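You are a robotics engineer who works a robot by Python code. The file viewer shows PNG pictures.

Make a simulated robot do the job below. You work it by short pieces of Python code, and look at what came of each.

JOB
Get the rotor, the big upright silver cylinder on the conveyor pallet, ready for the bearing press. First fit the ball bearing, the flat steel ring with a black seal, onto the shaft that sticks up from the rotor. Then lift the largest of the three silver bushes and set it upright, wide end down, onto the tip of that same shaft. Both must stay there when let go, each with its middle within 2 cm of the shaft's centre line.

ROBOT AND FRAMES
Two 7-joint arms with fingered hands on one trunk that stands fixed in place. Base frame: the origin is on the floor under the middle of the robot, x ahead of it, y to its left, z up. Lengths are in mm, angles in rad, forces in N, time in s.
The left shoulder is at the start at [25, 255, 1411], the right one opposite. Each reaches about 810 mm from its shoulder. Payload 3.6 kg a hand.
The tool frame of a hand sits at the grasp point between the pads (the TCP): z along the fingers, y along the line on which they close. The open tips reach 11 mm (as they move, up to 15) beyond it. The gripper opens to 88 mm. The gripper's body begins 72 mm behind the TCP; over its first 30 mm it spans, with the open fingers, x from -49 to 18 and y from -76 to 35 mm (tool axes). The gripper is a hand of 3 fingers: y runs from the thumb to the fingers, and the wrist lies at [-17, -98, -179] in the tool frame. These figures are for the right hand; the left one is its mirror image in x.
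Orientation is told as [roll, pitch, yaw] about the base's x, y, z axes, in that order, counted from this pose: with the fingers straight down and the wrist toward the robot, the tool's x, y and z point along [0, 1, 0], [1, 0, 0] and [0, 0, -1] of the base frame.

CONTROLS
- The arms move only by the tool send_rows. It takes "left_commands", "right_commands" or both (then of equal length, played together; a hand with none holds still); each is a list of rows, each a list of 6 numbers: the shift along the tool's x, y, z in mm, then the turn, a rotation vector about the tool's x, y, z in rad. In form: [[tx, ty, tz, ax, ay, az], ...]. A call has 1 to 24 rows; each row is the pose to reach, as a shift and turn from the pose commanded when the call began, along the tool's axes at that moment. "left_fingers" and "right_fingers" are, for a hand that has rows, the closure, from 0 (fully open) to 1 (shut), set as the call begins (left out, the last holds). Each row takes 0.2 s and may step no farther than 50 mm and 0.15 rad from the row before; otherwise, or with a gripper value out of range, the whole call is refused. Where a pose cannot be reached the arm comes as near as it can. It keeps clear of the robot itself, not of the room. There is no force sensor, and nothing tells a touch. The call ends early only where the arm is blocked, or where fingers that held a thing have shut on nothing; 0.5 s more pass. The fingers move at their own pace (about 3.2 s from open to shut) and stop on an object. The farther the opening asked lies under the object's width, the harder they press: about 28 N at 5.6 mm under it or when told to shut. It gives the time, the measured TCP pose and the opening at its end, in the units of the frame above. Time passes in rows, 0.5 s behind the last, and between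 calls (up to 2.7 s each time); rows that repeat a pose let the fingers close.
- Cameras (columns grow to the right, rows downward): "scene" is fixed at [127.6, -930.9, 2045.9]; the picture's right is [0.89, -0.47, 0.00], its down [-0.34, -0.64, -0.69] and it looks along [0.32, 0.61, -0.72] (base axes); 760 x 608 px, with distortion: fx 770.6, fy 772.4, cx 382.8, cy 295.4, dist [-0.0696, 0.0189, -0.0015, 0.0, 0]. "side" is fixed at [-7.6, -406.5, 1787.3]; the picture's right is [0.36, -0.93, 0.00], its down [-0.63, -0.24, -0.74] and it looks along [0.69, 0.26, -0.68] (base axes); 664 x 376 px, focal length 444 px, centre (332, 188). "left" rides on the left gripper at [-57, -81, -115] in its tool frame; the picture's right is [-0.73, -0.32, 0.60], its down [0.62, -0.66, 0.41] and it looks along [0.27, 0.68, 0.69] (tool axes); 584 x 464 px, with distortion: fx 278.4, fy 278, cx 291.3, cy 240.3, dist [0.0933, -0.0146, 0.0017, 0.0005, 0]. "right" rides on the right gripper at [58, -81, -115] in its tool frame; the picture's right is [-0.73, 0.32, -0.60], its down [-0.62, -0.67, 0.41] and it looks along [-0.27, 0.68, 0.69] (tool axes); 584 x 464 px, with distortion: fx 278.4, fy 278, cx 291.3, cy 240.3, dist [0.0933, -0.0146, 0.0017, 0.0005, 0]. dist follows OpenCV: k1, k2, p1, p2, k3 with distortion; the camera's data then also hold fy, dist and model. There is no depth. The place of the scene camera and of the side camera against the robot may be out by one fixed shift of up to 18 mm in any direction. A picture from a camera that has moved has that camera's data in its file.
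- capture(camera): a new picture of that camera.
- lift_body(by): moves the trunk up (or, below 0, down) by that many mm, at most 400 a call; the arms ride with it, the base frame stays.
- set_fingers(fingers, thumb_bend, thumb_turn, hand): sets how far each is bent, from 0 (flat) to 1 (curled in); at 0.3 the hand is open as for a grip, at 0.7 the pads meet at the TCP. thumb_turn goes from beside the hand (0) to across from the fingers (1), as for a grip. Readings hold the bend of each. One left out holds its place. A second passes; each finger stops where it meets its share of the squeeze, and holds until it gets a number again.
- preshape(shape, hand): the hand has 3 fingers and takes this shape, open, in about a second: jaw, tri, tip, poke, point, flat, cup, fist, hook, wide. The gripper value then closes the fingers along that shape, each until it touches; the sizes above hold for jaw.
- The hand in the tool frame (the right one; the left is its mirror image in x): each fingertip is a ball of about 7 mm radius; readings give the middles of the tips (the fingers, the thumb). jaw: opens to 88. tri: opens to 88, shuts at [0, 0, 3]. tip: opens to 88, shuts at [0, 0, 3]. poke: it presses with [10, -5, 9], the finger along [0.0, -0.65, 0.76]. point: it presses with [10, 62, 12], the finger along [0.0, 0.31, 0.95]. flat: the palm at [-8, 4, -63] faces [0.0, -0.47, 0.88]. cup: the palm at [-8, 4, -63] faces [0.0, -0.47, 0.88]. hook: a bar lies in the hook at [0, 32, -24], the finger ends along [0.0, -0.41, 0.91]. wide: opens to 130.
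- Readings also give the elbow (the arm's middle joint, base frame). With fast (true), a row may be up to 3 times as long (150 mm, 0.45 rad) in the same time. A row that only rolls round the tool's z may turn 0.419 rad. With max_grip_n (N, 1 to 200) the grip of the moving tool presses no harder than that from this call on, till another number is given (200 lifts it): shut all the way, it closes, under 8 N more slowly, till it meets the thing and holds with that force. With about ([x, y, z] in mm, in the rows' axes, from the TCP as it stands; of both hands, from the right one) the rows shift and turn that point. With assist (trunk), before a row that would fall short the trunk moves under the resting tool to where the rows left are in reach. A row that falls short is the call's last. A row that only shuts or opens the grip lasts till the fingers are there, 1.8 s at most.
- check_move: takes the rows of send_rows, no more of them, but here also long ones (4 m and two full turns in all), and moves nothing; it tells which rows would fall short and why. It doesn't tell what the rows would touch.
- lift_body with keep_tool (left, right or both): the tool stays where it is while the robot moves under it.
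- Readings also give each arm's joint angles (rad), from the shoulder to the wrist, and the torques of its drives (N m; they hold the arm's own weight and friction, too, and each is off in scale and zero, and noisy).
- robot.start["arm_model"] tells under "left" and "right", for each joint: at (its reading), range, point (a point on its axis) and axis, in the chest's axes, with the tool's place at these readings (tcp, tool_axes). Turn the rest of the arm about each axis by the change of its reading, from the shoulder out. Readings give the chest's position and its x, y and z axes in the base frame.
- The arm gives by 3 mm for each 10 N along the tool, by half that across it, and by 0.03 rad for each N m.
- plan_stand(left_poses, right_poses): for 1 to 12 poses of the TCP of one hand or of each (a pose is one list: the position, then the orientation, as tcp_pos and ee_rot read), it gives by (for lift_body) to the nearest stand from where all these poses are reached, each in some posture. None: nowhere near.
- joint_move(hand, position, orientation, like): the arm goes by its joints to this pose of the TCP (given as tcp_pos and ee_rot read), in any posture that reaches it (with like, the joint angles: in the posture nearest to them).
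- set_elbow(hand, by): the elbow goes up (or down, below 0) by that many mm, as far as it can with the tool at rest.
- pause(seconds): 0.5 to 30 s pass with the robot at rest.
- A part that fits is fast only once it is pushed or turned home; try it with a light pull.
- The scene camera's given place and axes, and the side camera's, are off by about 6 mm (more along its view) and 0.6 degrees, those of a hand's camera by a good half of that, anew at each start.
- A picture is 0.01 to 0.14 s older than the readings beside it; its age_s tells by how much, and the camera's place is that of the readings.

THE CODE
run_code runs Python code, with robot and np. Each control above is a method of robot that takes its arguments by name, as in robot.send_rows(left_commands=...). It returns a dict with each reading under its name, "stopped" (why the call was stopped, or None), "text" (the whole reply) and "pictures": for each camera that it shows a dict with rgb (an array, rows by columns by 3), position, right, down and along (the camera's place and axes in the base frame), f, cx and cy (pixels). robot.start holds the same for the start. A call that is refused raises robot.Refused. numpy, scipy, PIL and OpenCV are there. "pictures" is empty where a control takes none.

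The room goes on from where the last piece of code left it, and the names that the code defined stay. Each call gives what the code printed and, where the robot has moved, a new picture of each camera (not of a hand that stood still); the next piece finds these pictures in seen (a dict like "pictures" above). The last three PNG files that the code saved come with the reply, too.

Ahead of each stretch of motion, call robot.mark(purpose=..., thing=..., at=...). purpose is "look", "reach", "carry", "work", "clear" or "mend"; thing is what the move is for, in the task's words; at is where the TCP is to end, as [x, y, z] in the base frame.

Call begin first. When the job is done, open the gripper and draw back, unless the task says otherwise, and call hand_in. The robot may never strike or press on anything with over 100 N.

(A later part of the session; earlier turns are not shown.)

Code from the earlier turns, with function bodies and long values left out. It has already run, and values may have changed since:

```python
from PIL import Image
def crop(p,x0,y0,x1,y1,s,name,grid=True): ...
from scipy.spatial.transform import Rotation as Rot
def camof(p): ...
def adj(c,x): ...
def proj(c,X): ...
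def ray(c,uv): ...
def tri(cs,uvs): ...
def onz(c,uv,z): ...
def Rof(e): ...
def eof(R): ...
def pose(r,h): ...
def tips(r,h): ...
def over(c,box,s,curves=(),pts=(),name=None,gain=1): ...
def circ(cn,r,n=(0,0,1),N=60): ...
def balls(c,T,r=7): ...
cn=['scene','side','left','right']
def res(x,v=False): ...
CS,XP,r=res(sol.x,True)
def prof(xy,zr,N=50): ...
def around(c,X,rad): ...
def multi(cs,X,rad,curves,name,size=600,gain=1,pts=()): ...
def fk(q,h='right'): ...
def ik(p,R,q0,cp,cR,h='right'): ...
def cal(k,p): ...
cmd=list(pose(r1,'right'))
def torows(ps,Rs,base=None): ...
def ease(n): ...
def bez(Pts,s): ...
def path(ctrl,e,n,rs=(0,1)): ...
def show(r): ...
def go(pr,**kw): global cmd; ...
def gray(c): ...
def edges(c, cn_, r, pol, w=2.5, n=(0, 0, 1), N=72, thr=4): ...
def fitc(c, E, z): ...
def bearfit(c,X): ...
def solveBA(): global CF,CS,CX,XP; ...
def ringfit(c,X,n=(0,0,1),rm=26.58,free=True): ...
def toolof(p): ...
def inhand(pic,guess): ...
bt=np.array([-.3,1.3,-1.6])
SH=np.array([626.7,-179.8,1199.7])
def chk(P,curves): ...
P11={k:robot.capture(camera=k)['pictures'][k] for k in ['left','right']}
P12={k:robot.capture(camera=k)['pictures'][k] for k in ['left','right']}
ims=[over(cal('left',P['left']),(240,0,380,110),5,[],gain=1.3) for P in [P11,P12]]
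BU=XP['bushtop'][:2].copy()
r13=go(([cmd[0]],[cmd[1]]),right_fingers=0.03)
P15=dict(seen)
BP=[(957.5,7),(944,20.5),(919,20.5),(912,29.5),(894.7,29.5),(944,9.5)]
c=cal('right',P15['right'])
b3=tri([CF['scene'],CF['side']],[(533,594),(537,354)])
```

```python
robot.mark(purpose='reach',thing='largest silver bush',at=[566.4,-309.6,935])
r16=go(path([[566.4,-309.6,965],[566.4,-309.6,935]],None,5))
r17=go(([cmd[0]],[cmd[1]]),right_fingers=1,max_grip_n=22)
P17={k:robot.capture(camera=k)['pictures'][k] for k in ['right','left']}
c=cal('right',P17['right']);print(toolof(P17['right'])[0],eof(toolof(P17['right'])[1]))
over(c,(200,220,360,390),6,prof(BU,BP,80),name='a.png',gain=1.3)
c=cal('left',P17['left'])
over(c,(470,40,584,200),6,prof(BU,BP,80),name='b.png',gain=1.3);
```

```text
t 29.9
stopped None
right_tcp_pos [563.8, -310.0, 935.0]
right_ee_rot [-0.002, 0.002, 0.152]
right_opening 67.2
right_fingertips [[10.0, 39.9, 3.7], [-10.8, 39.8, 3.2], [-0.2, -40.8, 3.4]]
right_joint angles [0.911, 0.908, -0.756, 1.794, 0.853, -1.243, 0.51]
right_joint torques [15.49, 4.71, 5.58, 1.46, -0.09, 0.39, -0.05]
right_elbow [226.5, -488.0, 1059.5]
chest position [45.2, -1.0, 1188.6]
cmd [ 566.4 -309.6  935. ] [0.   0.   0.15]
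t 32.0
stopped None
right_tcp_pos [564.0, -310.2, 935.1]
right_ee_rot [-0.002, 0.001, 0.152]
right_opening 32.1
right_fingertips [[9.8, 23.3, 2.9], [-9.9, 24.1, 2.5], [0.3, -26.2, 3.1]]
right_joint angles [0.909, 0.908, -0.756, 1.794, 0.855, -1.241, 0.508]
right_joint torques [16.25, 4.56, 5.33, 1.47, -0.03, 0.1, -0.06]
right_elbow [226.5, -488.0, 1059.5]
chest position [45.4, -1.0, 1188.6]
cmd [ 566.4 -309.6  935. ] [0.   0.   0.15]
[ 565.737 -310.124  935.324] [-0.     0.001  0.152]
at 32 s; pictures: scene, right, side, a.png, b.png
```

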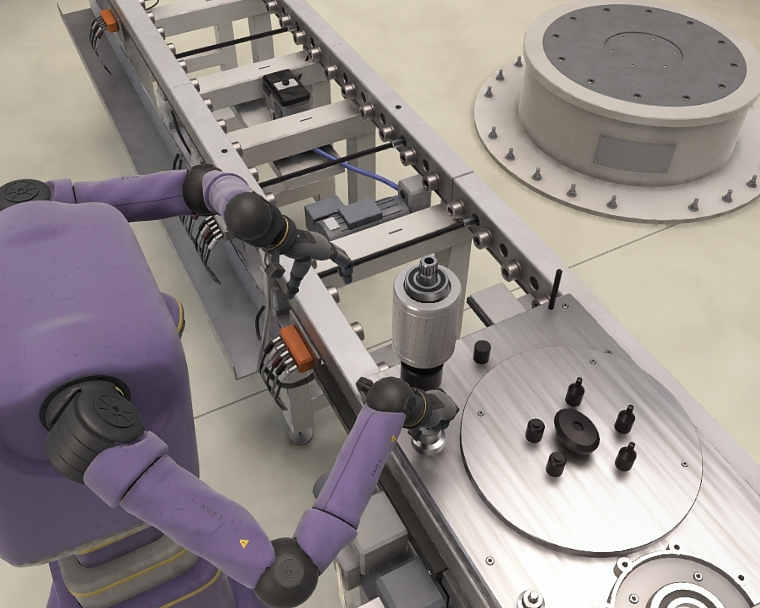

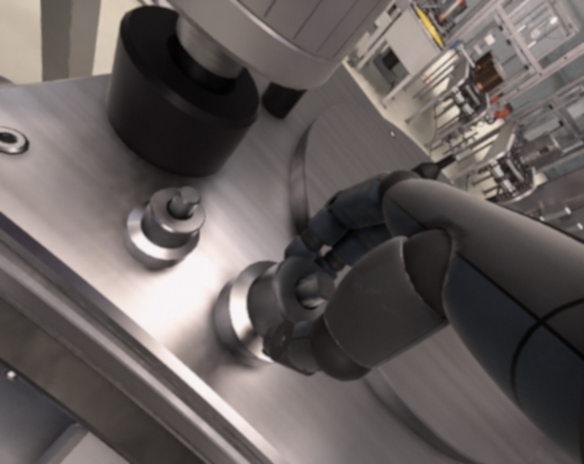

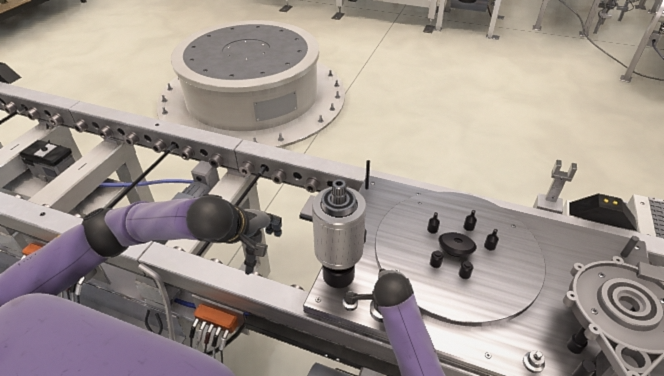

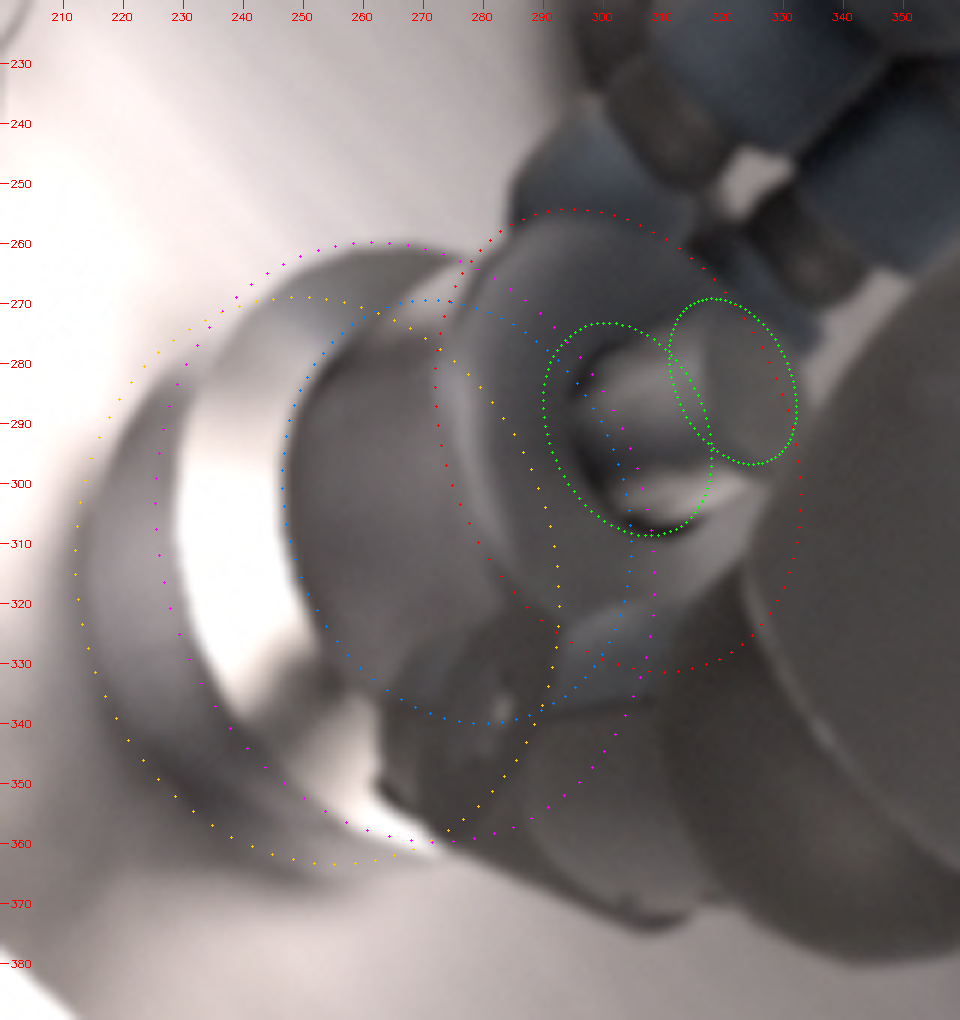

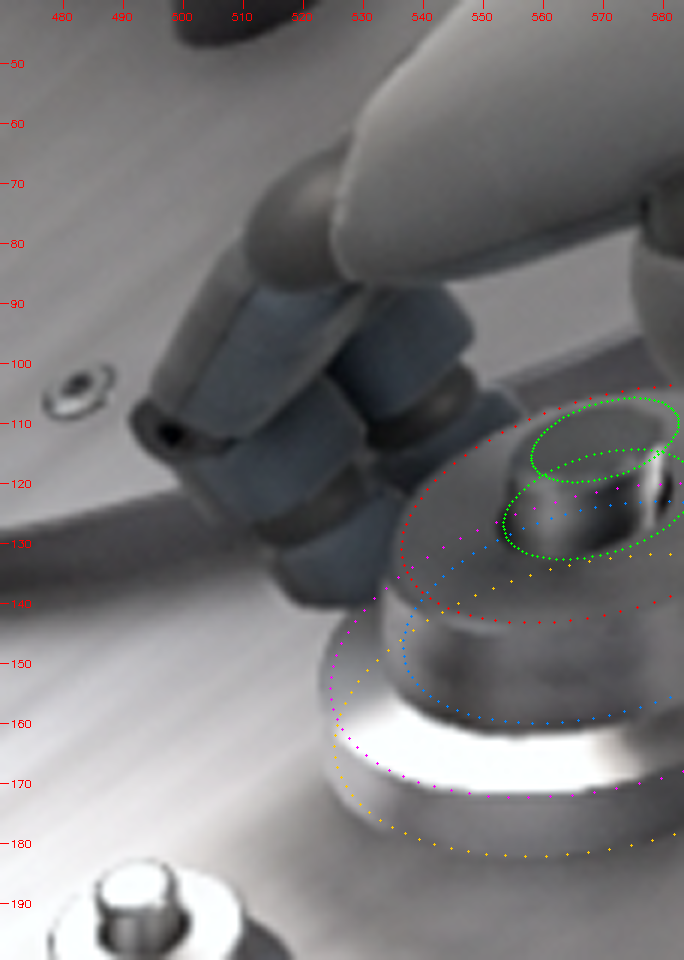

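```python
robot.mark(purpose='carry',thing='largest silver bush',at=[626,-180,1240])
r18=go(path([[566.4,-309.6,1025]],None,9))
P18={k:robot.capture(camera=k)['pictures'][k] for k in ['right','left','scene']}
p,R=toolof(P17['right']);ub=R.T@(np.r_[BU+[.2,-.6],894.7]-p);un=R.T@[0,0,1];print(ub,un)
def bushc(pic,N=70):
    p,R=toolof(pic);B=p+R@ub;n=R@un
    return B,n,[circ(B+n*h,r,n,N) for h,r in [(50,20.5),(24.3,20.5),(18,29.5),(0,29.5),(50,8.5)]]
B,n,cu=bushc(P18['right']);print(B,n)
over(cal('right',P18['right']),(170,220,360,390),6,cu,name='a.png',gain=1.3)
over(cal('left',P18['left']),(450,0,584,200),5,cu,name='b.png',gain=1.3)
multi([cal('scene',P18['scene'])],B,80,cu,'c.png',800)
```

```text
t 34.2
stopped None
right_tcp_pos [564.8, -308.5, 1024.3]
right_ee_rot [-0.002, 0.002, 0.152]
right_opening 30.4
right_fingertips [[10.0, 24.0, 4.4], [-10.1, 23.5, 4.2], [-0.8, -26.8, 2.5]]
right_joint angles [1.086, 0.899, -0.698, 1.822, 0.969, -1.45, 0.492]
right_joint torques [21.98, 3.15, 7.55, 1.7, -0.31, 0.82, 0.06]
right_elbow [246.9, -486.1, 1090.6]
chest position [46.0, -0.9, 1189.1]
cmd [ 566.4 -309.6 1025. ] [0.   0.   0.15]
[ 0.177  0.753 40.624] [-0.    -0.001 -1.   ]
[ 565.876 -309.368  984.186] [ 0.002 -0.     1.   ]
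at 34 s; pictures: scene, right, side, a.png, b.png, c.png
```

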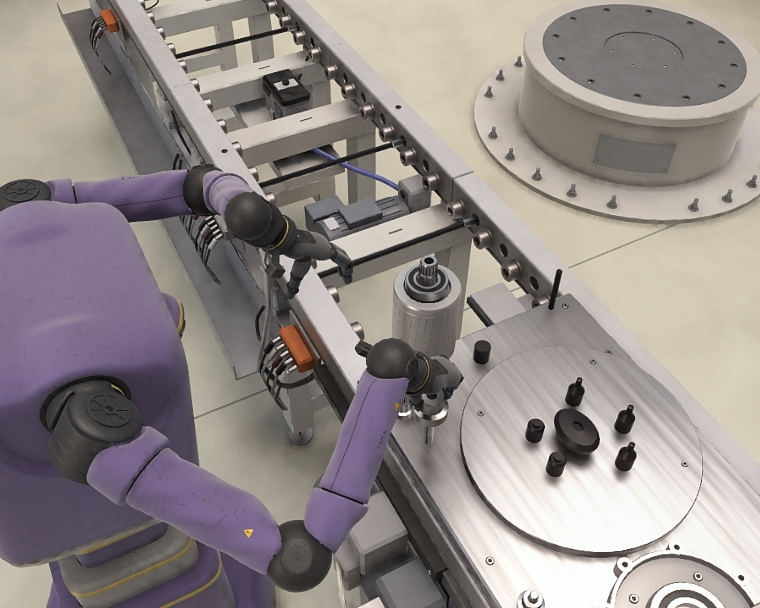

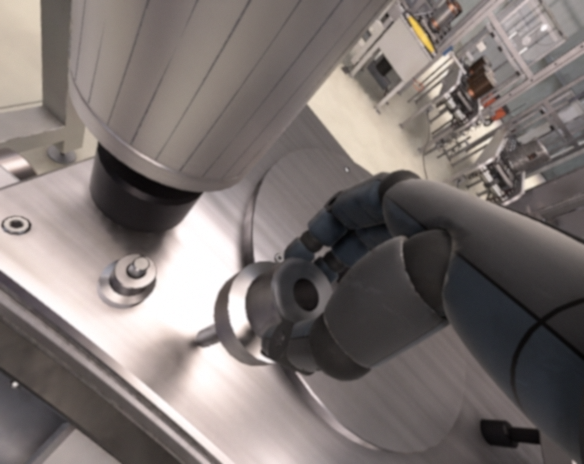

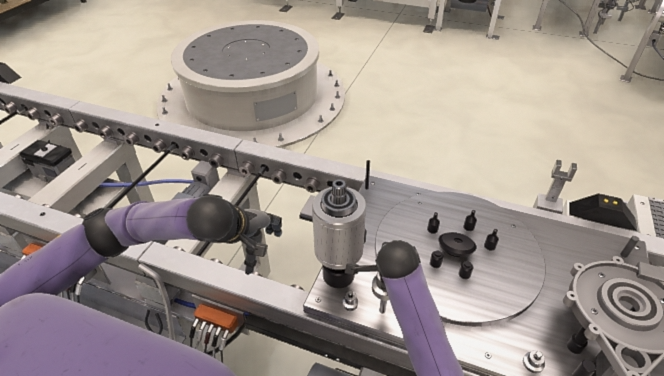

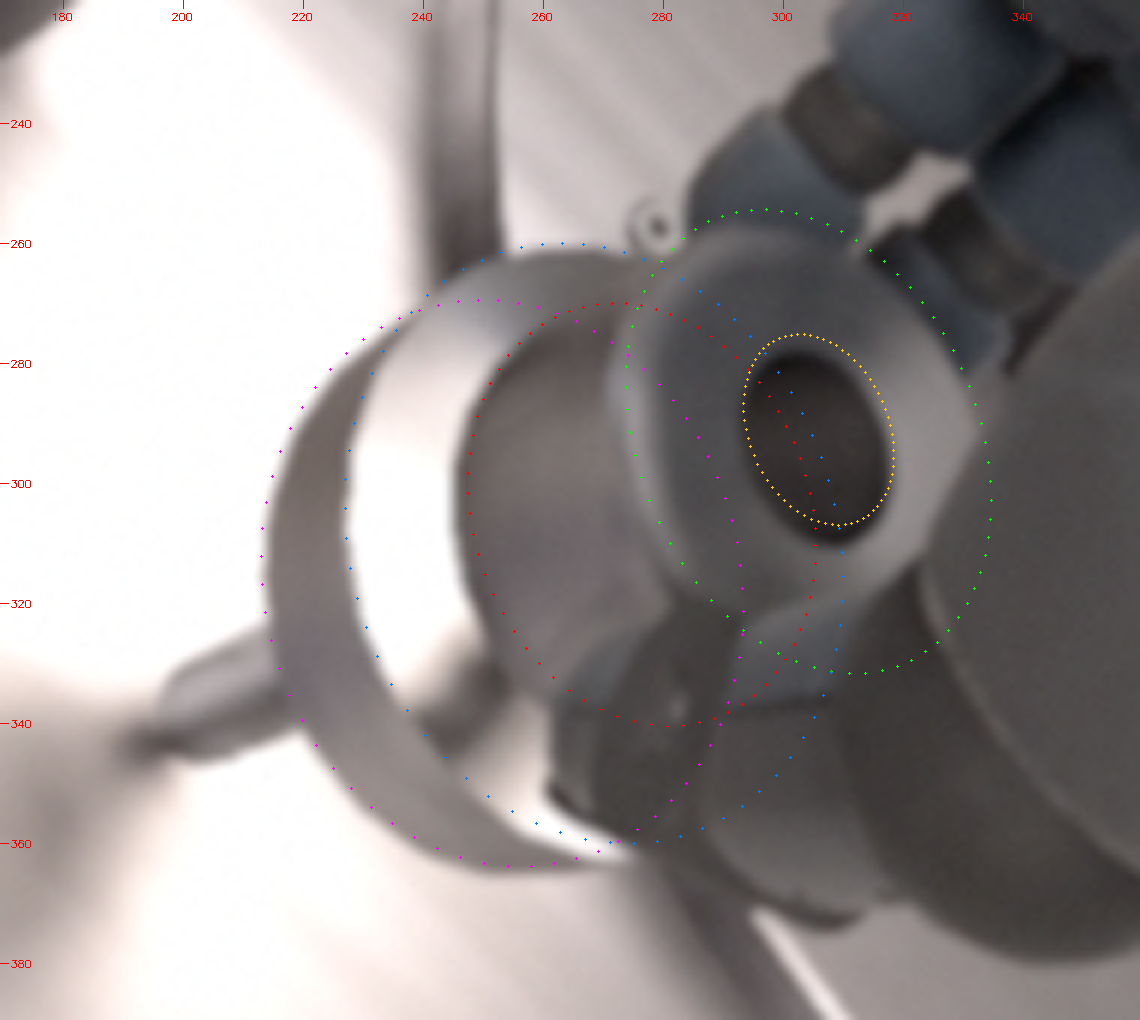

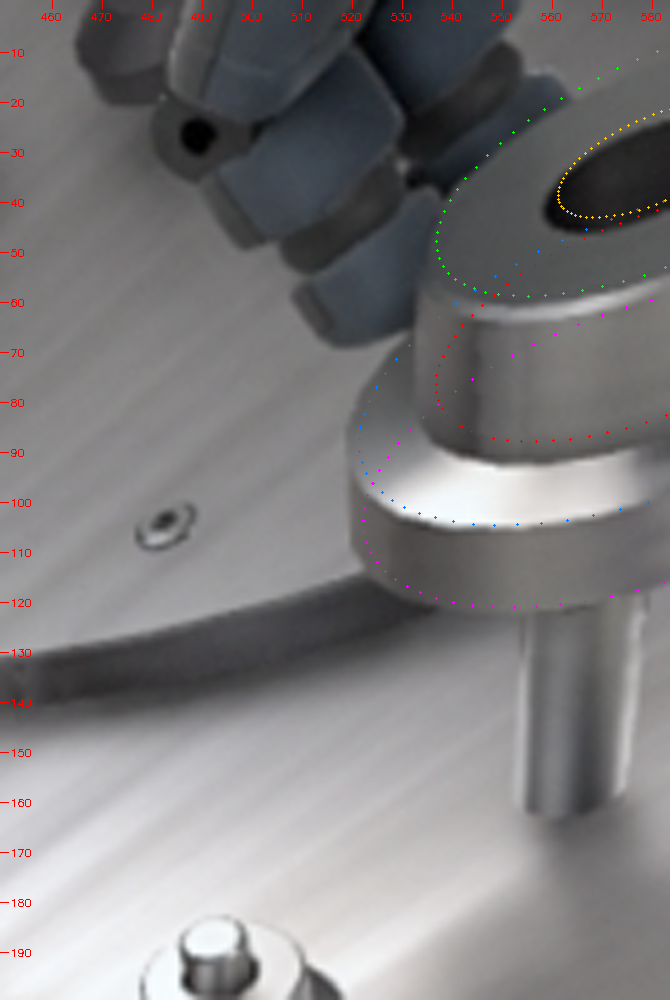

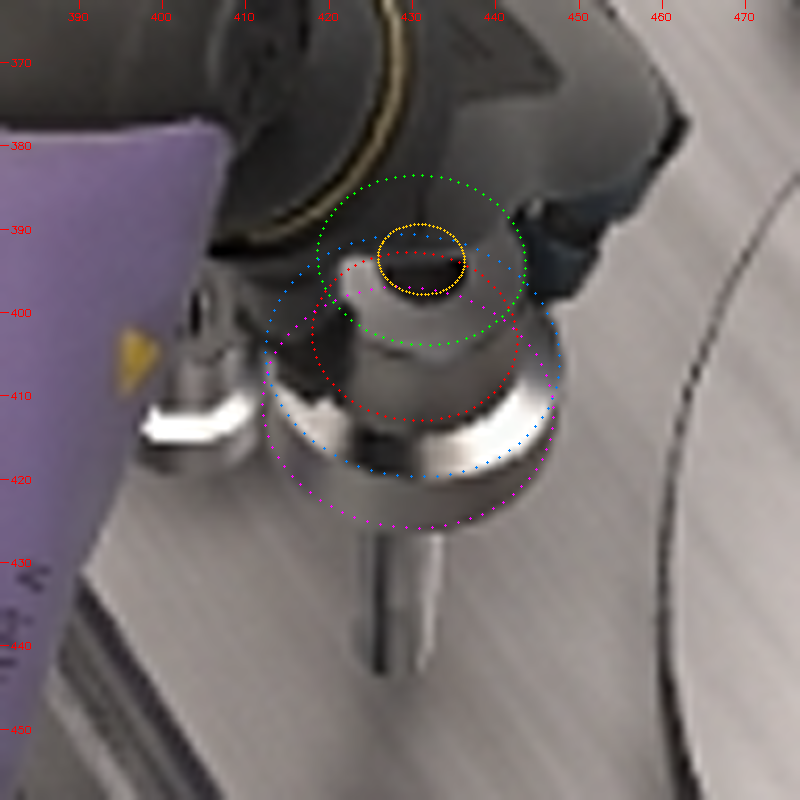

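```python
from scipy.interpolate import PchipInterpolator
def pathw(W,e,n,rs=(0,1)):
    p0,Ra=cmd;Rb=Rof(e) if e is not None else Ra
    W=np.array([p0]+W,float);u=np.r_[0,np.cumsum(np.linalg.norm(np.diff(W,axis=0),axis=1))]
    t=np.arange(1,n+1)/n;s=.15*t+.85*(1-np.cos(np.pi*t**.8))/2
    ps=PchipInterpolator(u,W)(s*u[-1])
    rv=Rot.from_matrix(Ra.T@Rb).as_rotvec();sr=np.clip((s-rs[0])/(rs[1]-rs[0]),0,1)
    return ps,[Ra@Rot.from_rotvec(rv*k).as_matrix() for k in sr]
pr=pathw([[566.4,-309.6,1150],[575,-295,1235],[600,-245,1274],[622,-192,1272],[627.5,-180.3,1258],[627.6,-180,1248]],[0,0,.5],18,(.3,.95))
for p in pr[0]: print(p.round(),round(np.linalg.norm(p[:2]-SH[:2])),round(p[2]-41))
ck=robot.check_move(right_commands=torows(*pr))['text'];print(ck)
if 'every row' in ck:
    robot.mark(purpose='carry',thing='largest silver bush',at=[627.6,-180,1240])
    r19=go(pr)
    P19={k:robot.capture(camera=k)['pictures'][k] for k in cn}
    B,n,cu=bushc(P19['right']);print(B,n)
    chk(P19,cu+prof(SH,[(1199.7,13),(1174,15),(1142,54),(1142,38.5)]))
```

```text
[ 566. -310. 1036.] 143 995
[ 566. -310. 1054.] 143 1013
[ 566. -310. 1076.] 143 1035
[ 566. -310. 1102.] 143 1061
[ 566. -310. 1129.] 143 1088
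[ 566. -309. 1158.] 143 1117
[ 568. -306. 1189.] 139 1148
[ 572. -300. 1218.] 132 1177
[ 577. -292. 1241.] 123 1200
[ 586. -275. 1261.] 103 1220
[ 596. -253. 1273.] 79 1232
[ 605. -233. 1274.] 58 1233
[ 613. -214. 1273.] 37 1232
[ 619. -198. 1273.] 20 1232
[ 624. -187. 1270.] 8 1229
[ 627. -181. 1260.] 1 1219
[ 628. -180. 1253.] 1 1212
[ 628. -180. 1248.] 1 1207
every row is in reach
right fingertips at the last pose, as now bent (base frame): [[642.0, -160.0, 1244.0], [651.0, -178.0, 1244.0], [603.0, -193.0, 1245.0]]
t 38.0
stopped None
right_tcp_pos [626.8, -177.7, 1250.2]
right_ee_rot [0.001, 0.005, 0.497]
right_opening 30.3
right_fingertips [[10.0, 24.0, 4.4], [-10.1, 23.5, 4.2], [-0.8, -26.8, 2.5]]
right_joint angles [1.768, 0.356, -0.761, 1.112, 1.117, -1.71, 0.101]
right_joint torques [28.02, 0.41, 5.38, 1.97, -0.06, 0.94, 0.15]
right_elbow [357.0, -343.9, 1233.9]
chest position [46.7, -1.1, 1189.5]
cmd [ 627.6 -180.  1248. ] [0.  0.  0.5]
[ 627.563 -178.476 1207.631] [ 0.002 -0.002  1.   ]
at 38 s; pictures: scene, right, side, a.png, b.png, c.png
```

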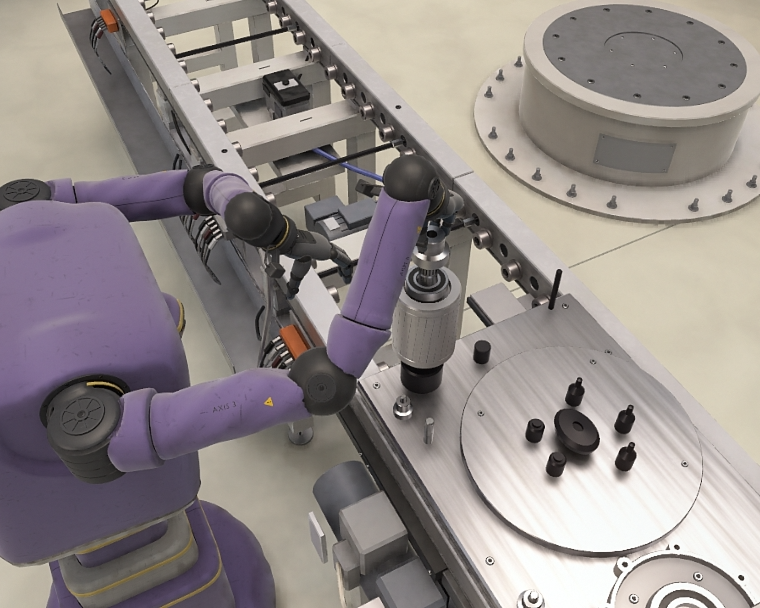

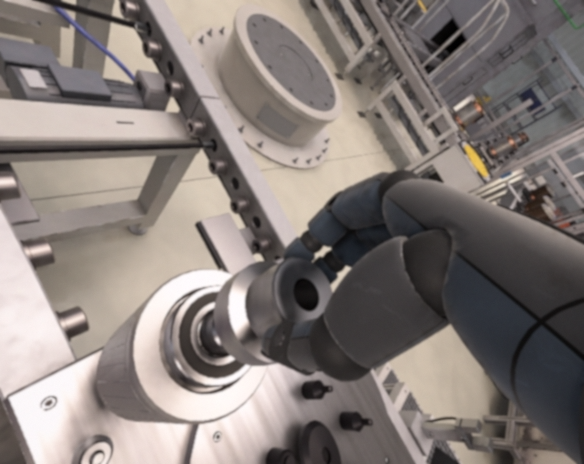

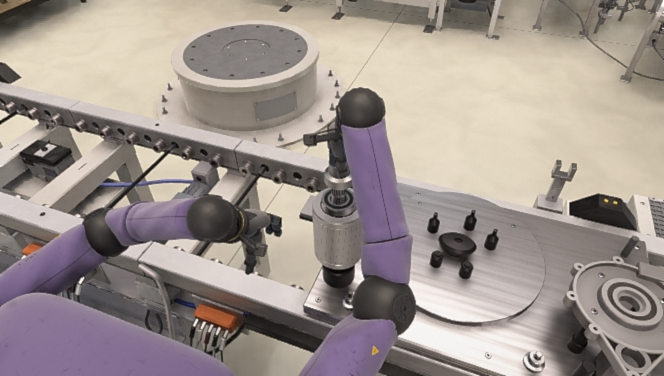

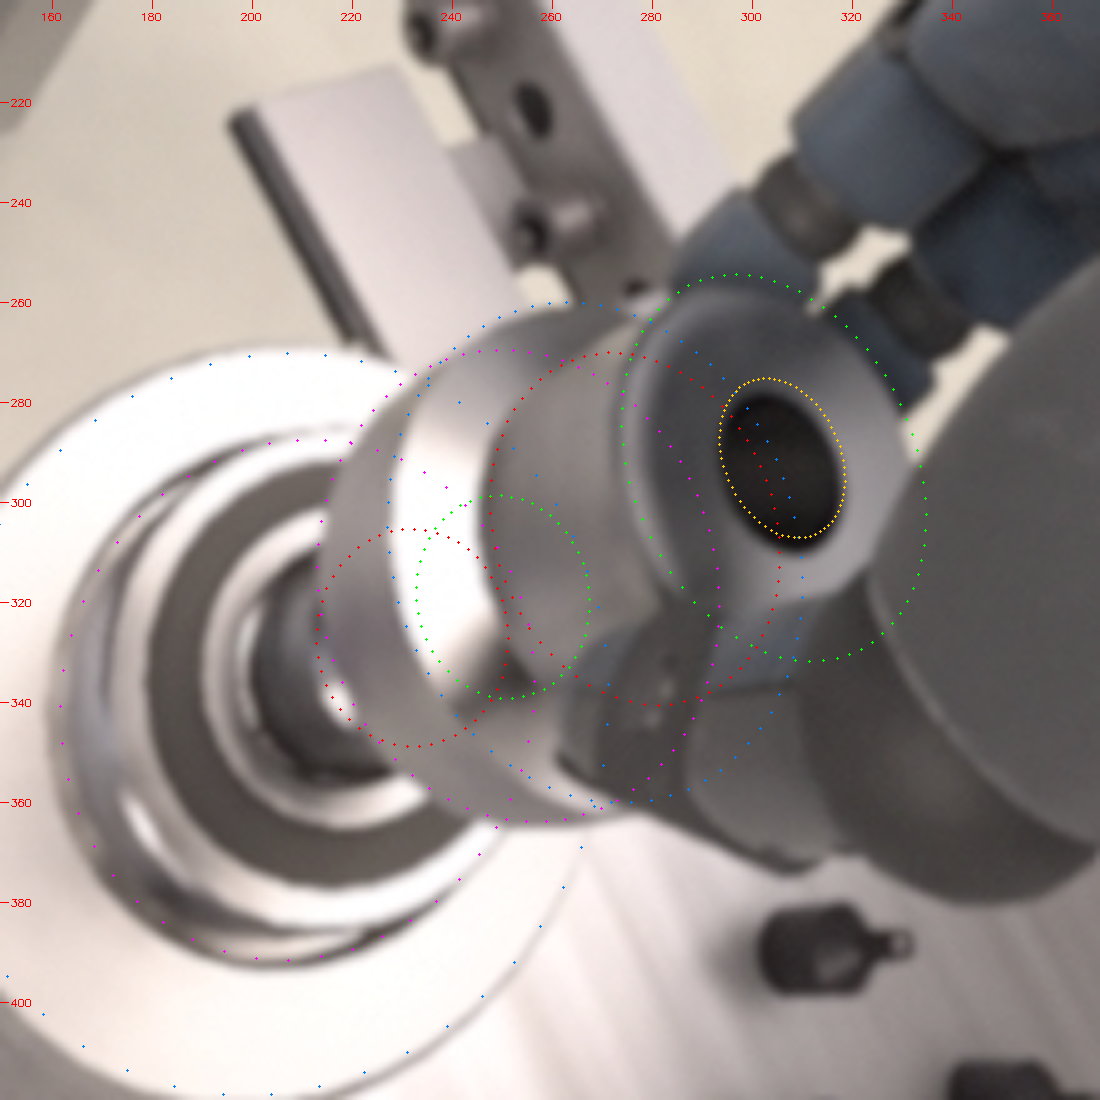

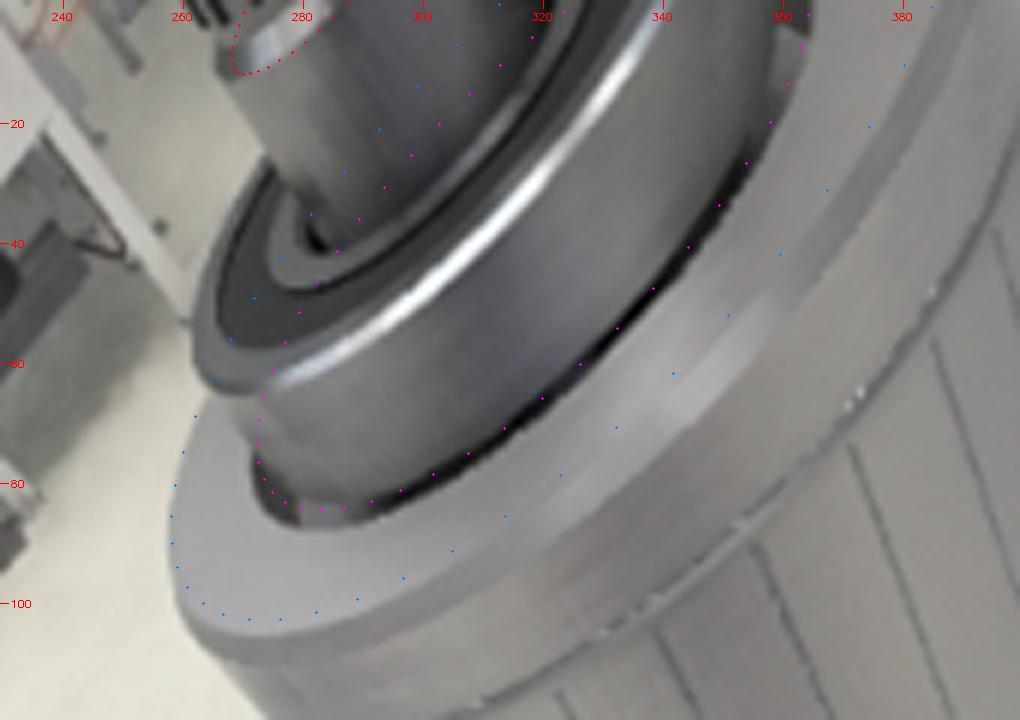

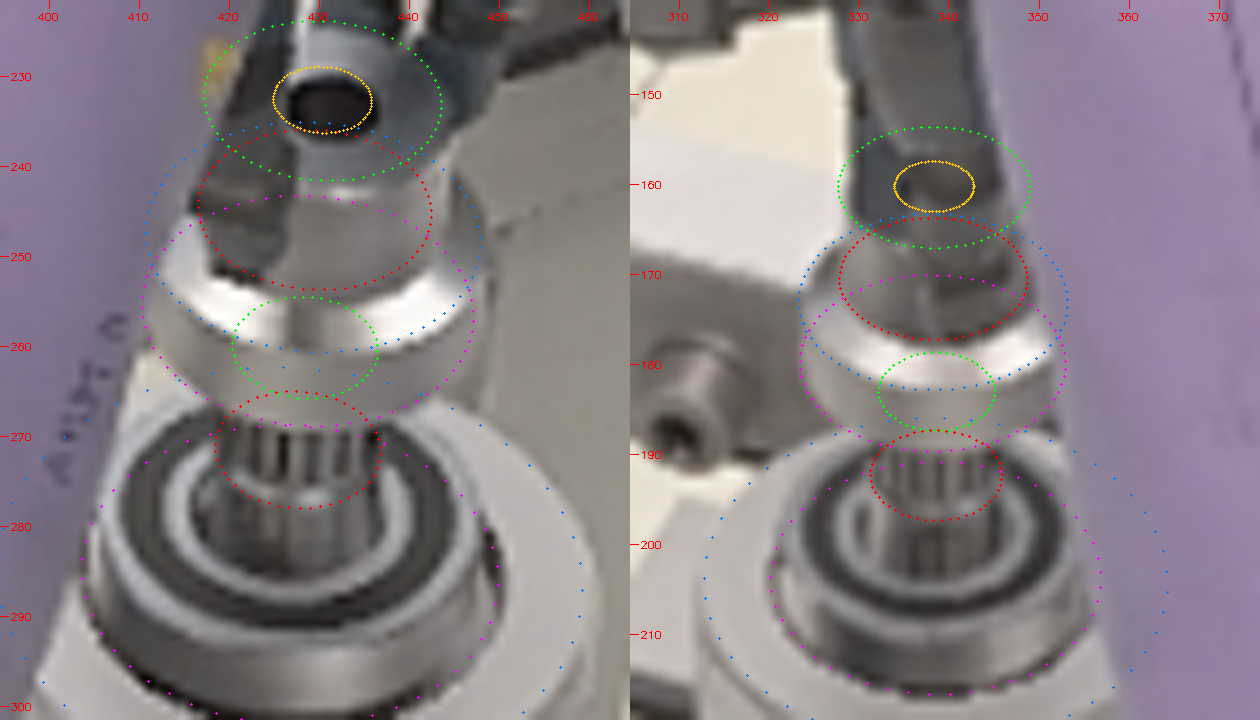

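```python
robot.mark(purpose='carry',thing='largest silver bush',at=[626.8,-181,1237])
r20=go(path([[626.8,-181,1245],[626.8,-181,1237]],None,4))
P20={k:robot.capture(camera=k)['pictures'][k] for k in cn}
B,n,cu=bushc(P20['right']);print(B,n)
chk(P20,cu+prof(SH,[(1199.7,13),(1174,15),(1142,54),(1142,38.5)]))
```

```text
t 39.2
stopped None
right_tcp_pos [625.7, -181.0, 1240.9]
right_ee_rot [0.001, 0.001, 0.498]
right_opening 30.4
right_fingertips [[10.0, 24.0, 4.4], [-10.1, 23.5, 4.2], [-0.8, -26.8, 2.5]]
right_joint angles [1.742, 0.37, -0.757, 1.145, 1.115, -1.703, 0.11]
right_joint torques [21.15, -0.35, 3.24, 1.26, 0.11, -0.01, 0.02]
right_elbow [354.2, -348.3, 1227.9]
chest position [44.9, -0.5, 1189.1]
cmd [ 626.8 -181.  1237. ] [0.  0.  0.5]
[ 627.387 -180.538 1200.726] [-0.    -0.002  1.   ]
at 39 s; pictures: scene, right, side, a.png, b.png, c.png
```

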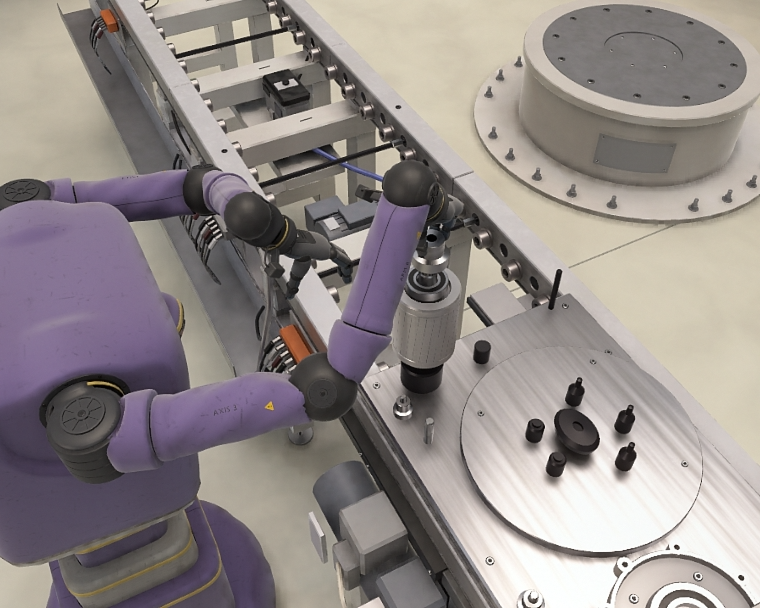

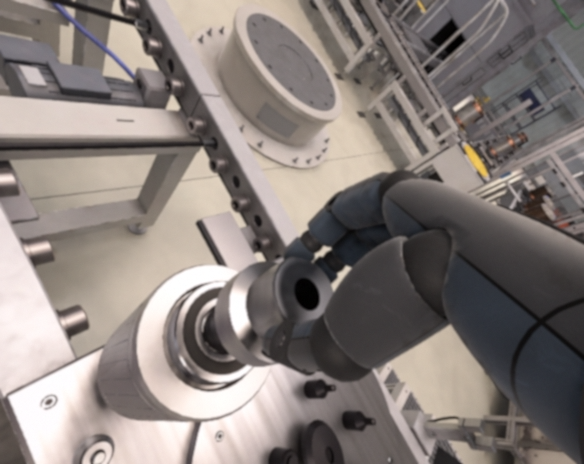

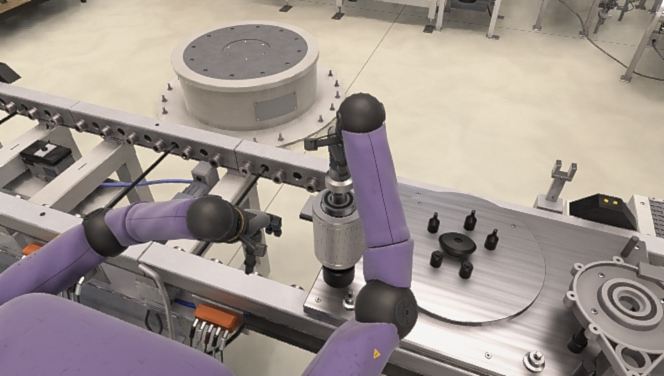

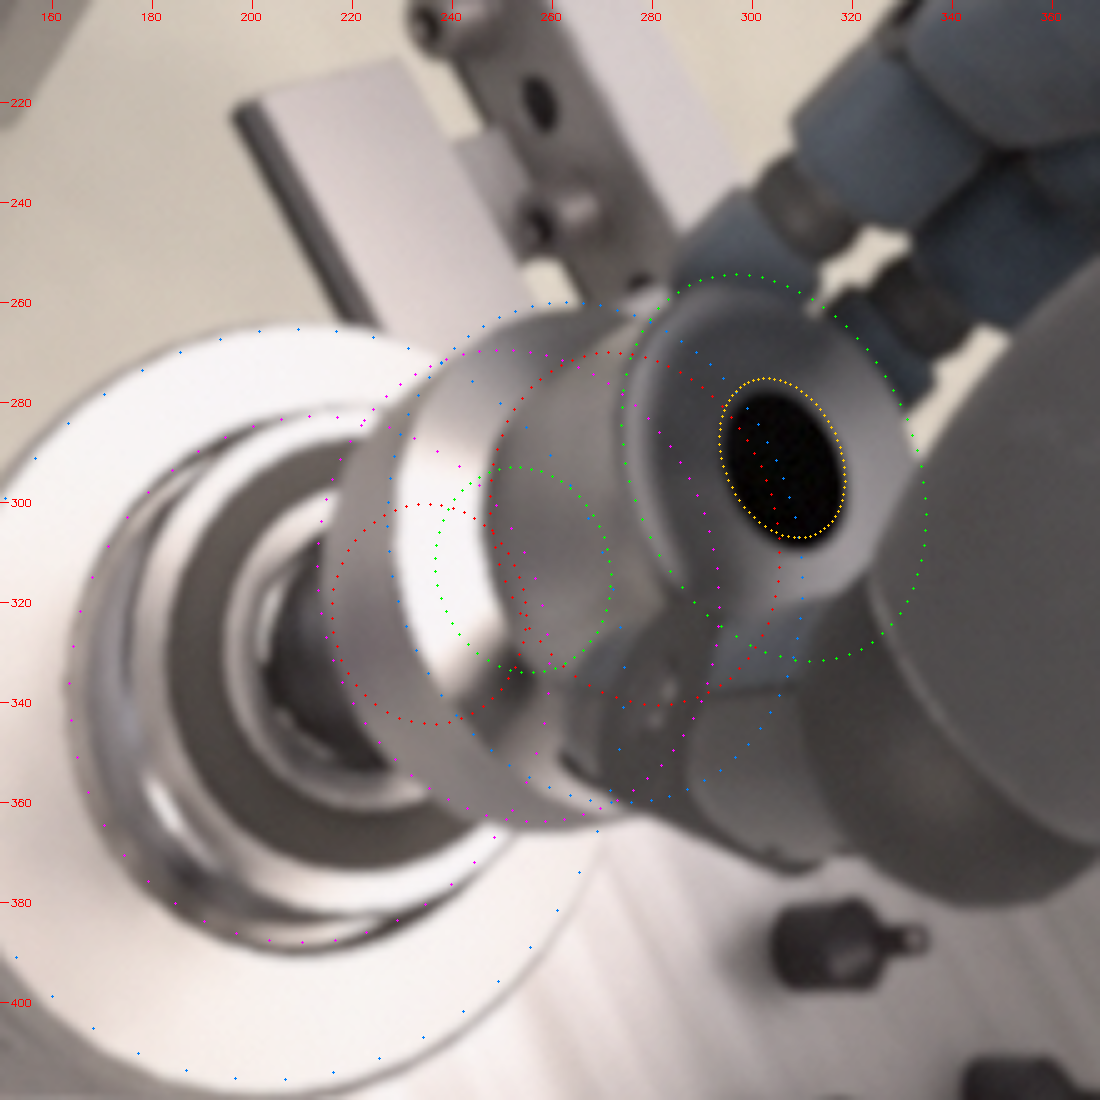

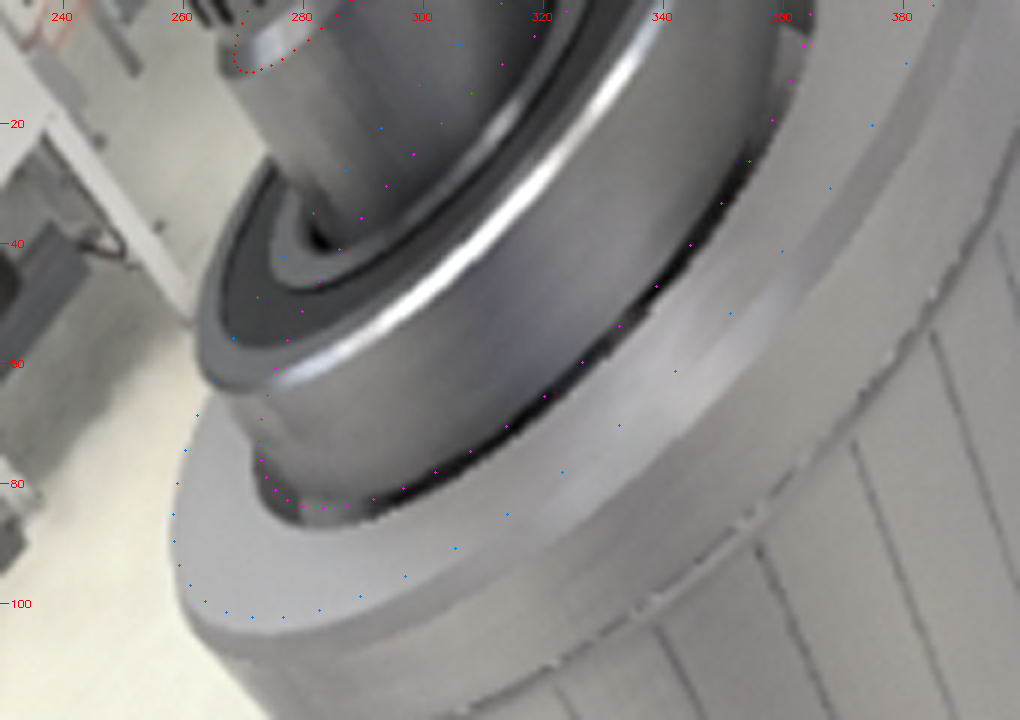

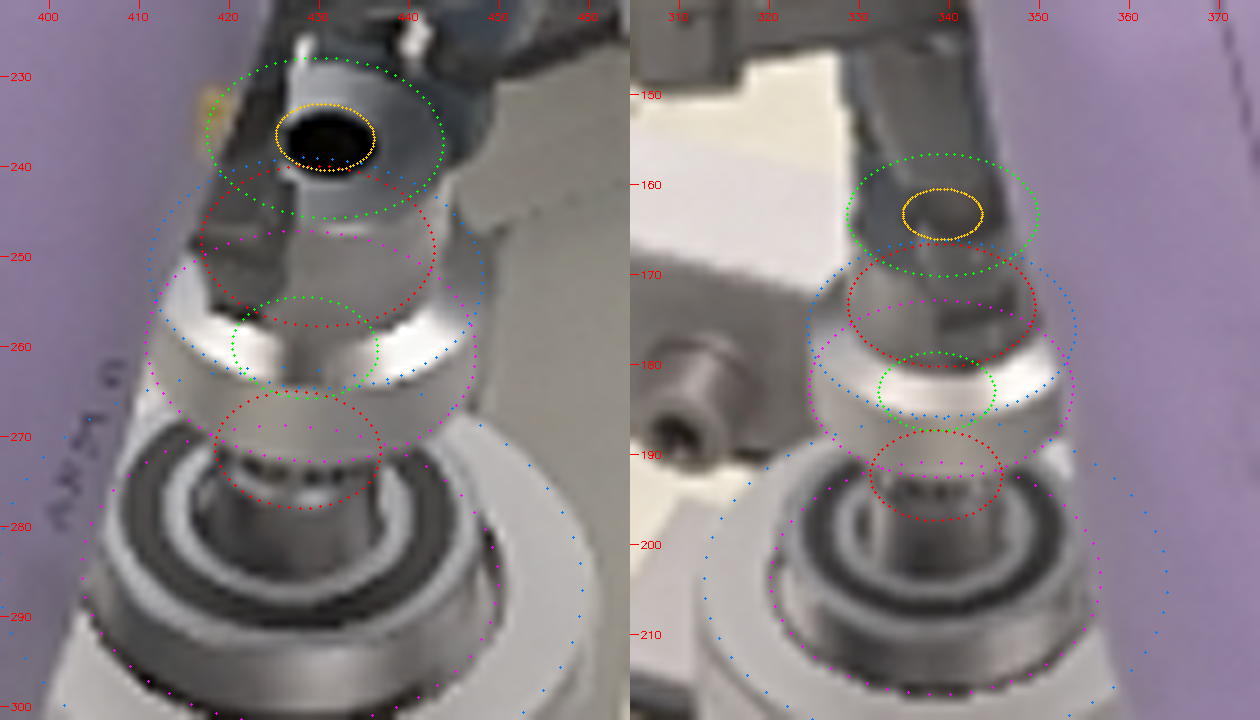

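```python
robot.mark(purpose='clear',thing='largest silver bush',at=[480,-370,1300])
r21=go(([cmd[0]],[cmd[1]]),right_fingers=0)
```

```text
t 40.8
stopped None
right_tcp_pos [625.0, -180.8, 1237.1]
right_ee_rot [0.0, 0.003, 0.496]
right_opening 82.2
right_fingertips [[9.6, 51.1, 3.2], [-10.3, 52.1, 2.9], [-0.6, -51.6, 1.3]]
right_joint angles [1.735, 0.374, -0.759, 1.152, 1.115, -1.702, 0.113]
right_joint torques [22.52, -0.06, 3.74, 1.24, -0.02, 0.33, 0.01]
right_elbow [357.8, -351.3, 1225.8]
chest position [44.7, -0.6, 1189.0]
cmd [ 626.8 -181.  1237. ] [0.  0.  0.5]
at 41 s; pictures: scene, right, side
```

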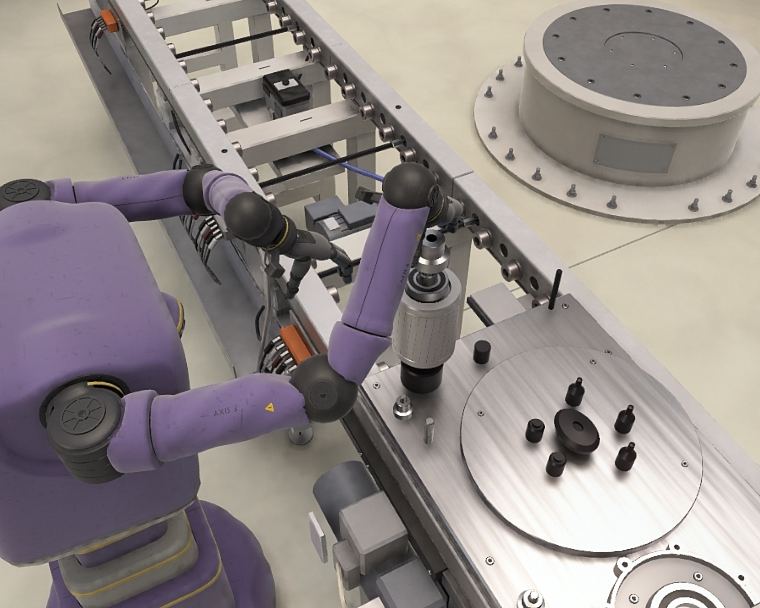

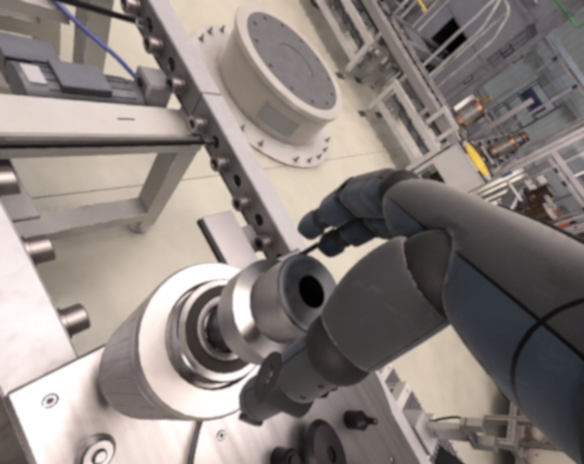

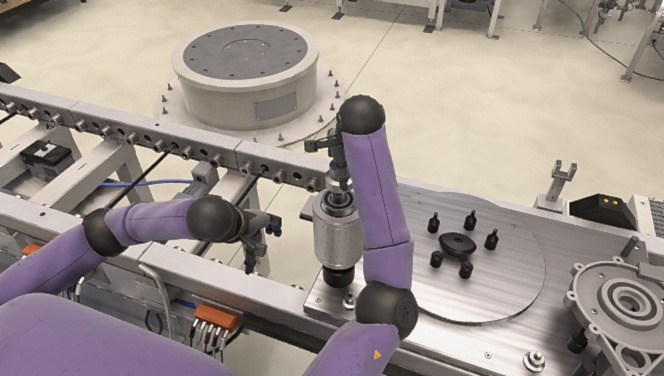

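```python
pr=pathw([[626.8,-181,1272],[612,-200,1300],[560,-280,1308],[480,-390,1300]],[0,0,.3],13,(.25,1))
print(pr[0].round())
ck=robot.check_move(right_commands=torows(*pr))['text'];print(ck)
if 'every row' in ck:
    robot.mark(purpose='clear',thing='largest silver bush',at=[480,-390,1300])
    r22=go(pr)
    P22={k:robot.capture(camera=k)['pictures'][k] for k in cn}
    cu=prof(SH,[(1249.7,8.5),(1199.7,29.5),(1158.5,30.5),(1142,54),(1249,20.5)],70)
    multi([cal(k,P22[k]) for k in ['scene','side','right']],[*SH[:2],1190],80,cu,'a.png',550)
```

```text
[[ 627. -181. 1252.]
 [ 627. -181. 1274.]
 [ 614. -197. 1298.]
 [ 599. -220. 1304.]
 [ 580. -249. 1307.]
 [ 561. -279. 1308.]
 [ 543. -304. 1308.]
 [ 527. -327. 1307.]
 [ 512. -348. 1306.]
 [ 500. -364. 1304.]
 [ 490. -377. 1302.]
 [ 484. -385. 1301.]
 [ 480. -390. 1300.]]
every row is in reach
right fingertips at the last pose, as now bent (base frame): [[525.0, -365.0, 1298.0], [531.0, -384.0, 1298.0], [429.0, -405.0, 1300.0]]
t 43.7
stopped None
right_tcp_pos [478.3, -389.2, 1299.4]
right_ee_rot [-0.001, -0.001, 0.303]
right_opening 82.2
right_fingertips [[9.6, 51.1, 3.2], [-10.3, 52.1, 2.9], [-0.6, -51.6, 1.3]]
right_joint angles [1.909, 1.03, -0.846, 1.541, 1.518, -1.864, 0.209]
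right_joint torques [14.11, -2.01, 3.68, 0.03, -0.01, 0.28, -0.03]
right_elbow [228.3, -511.5, 1250.3]
chest position [44.7, -2.1, 1190.5]
cmd [ 480. -390. 1300.] [0.  0.  0.3]
at 44 s; pictures: scene, right, side, a.png
```

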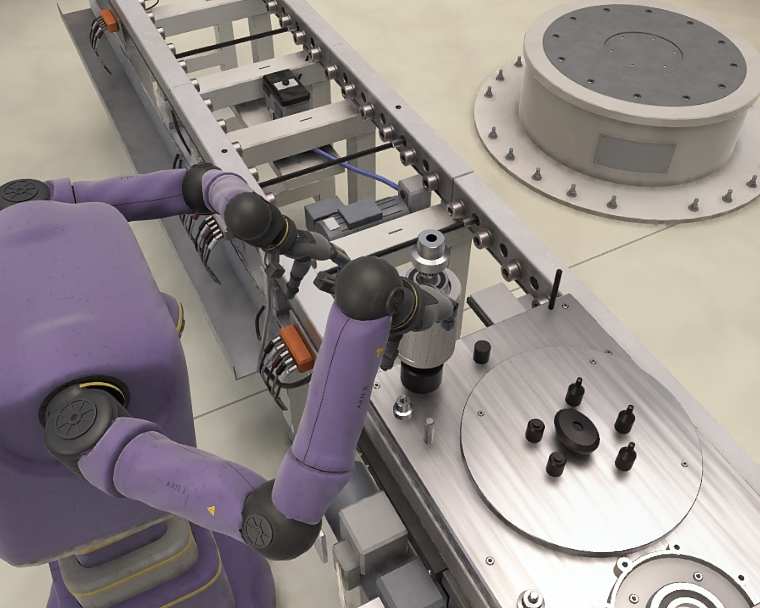

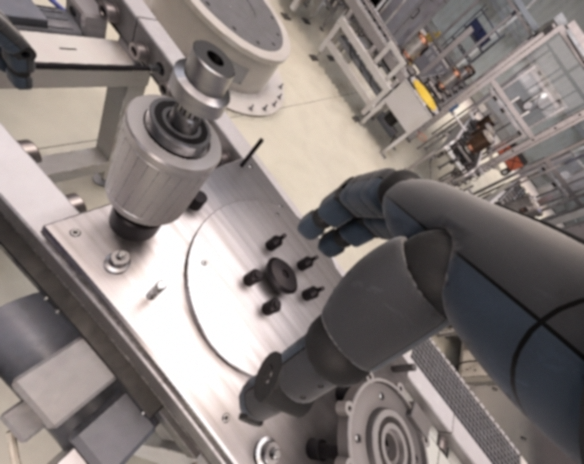

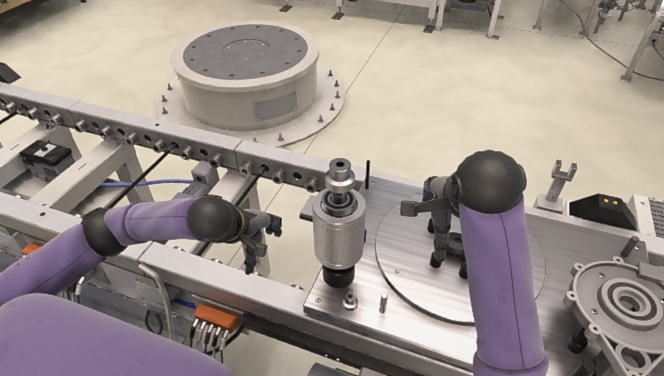

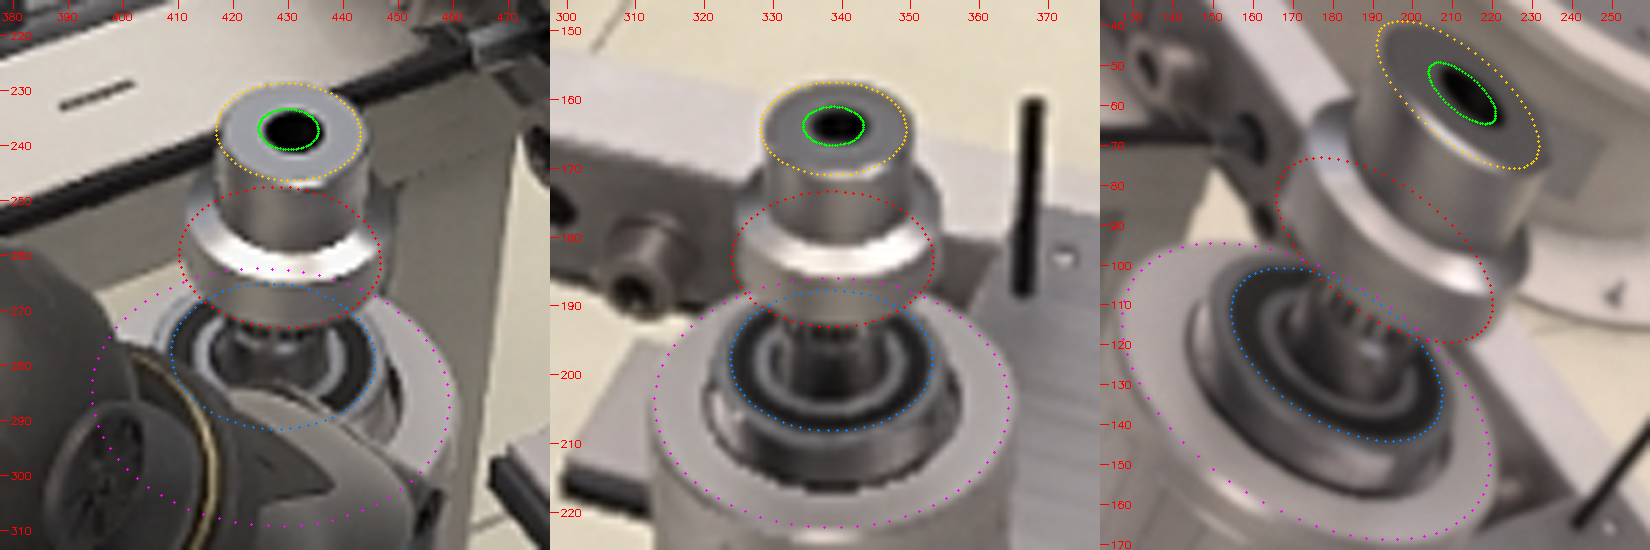

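Request:
hand_in()

```text
Handed in.
```

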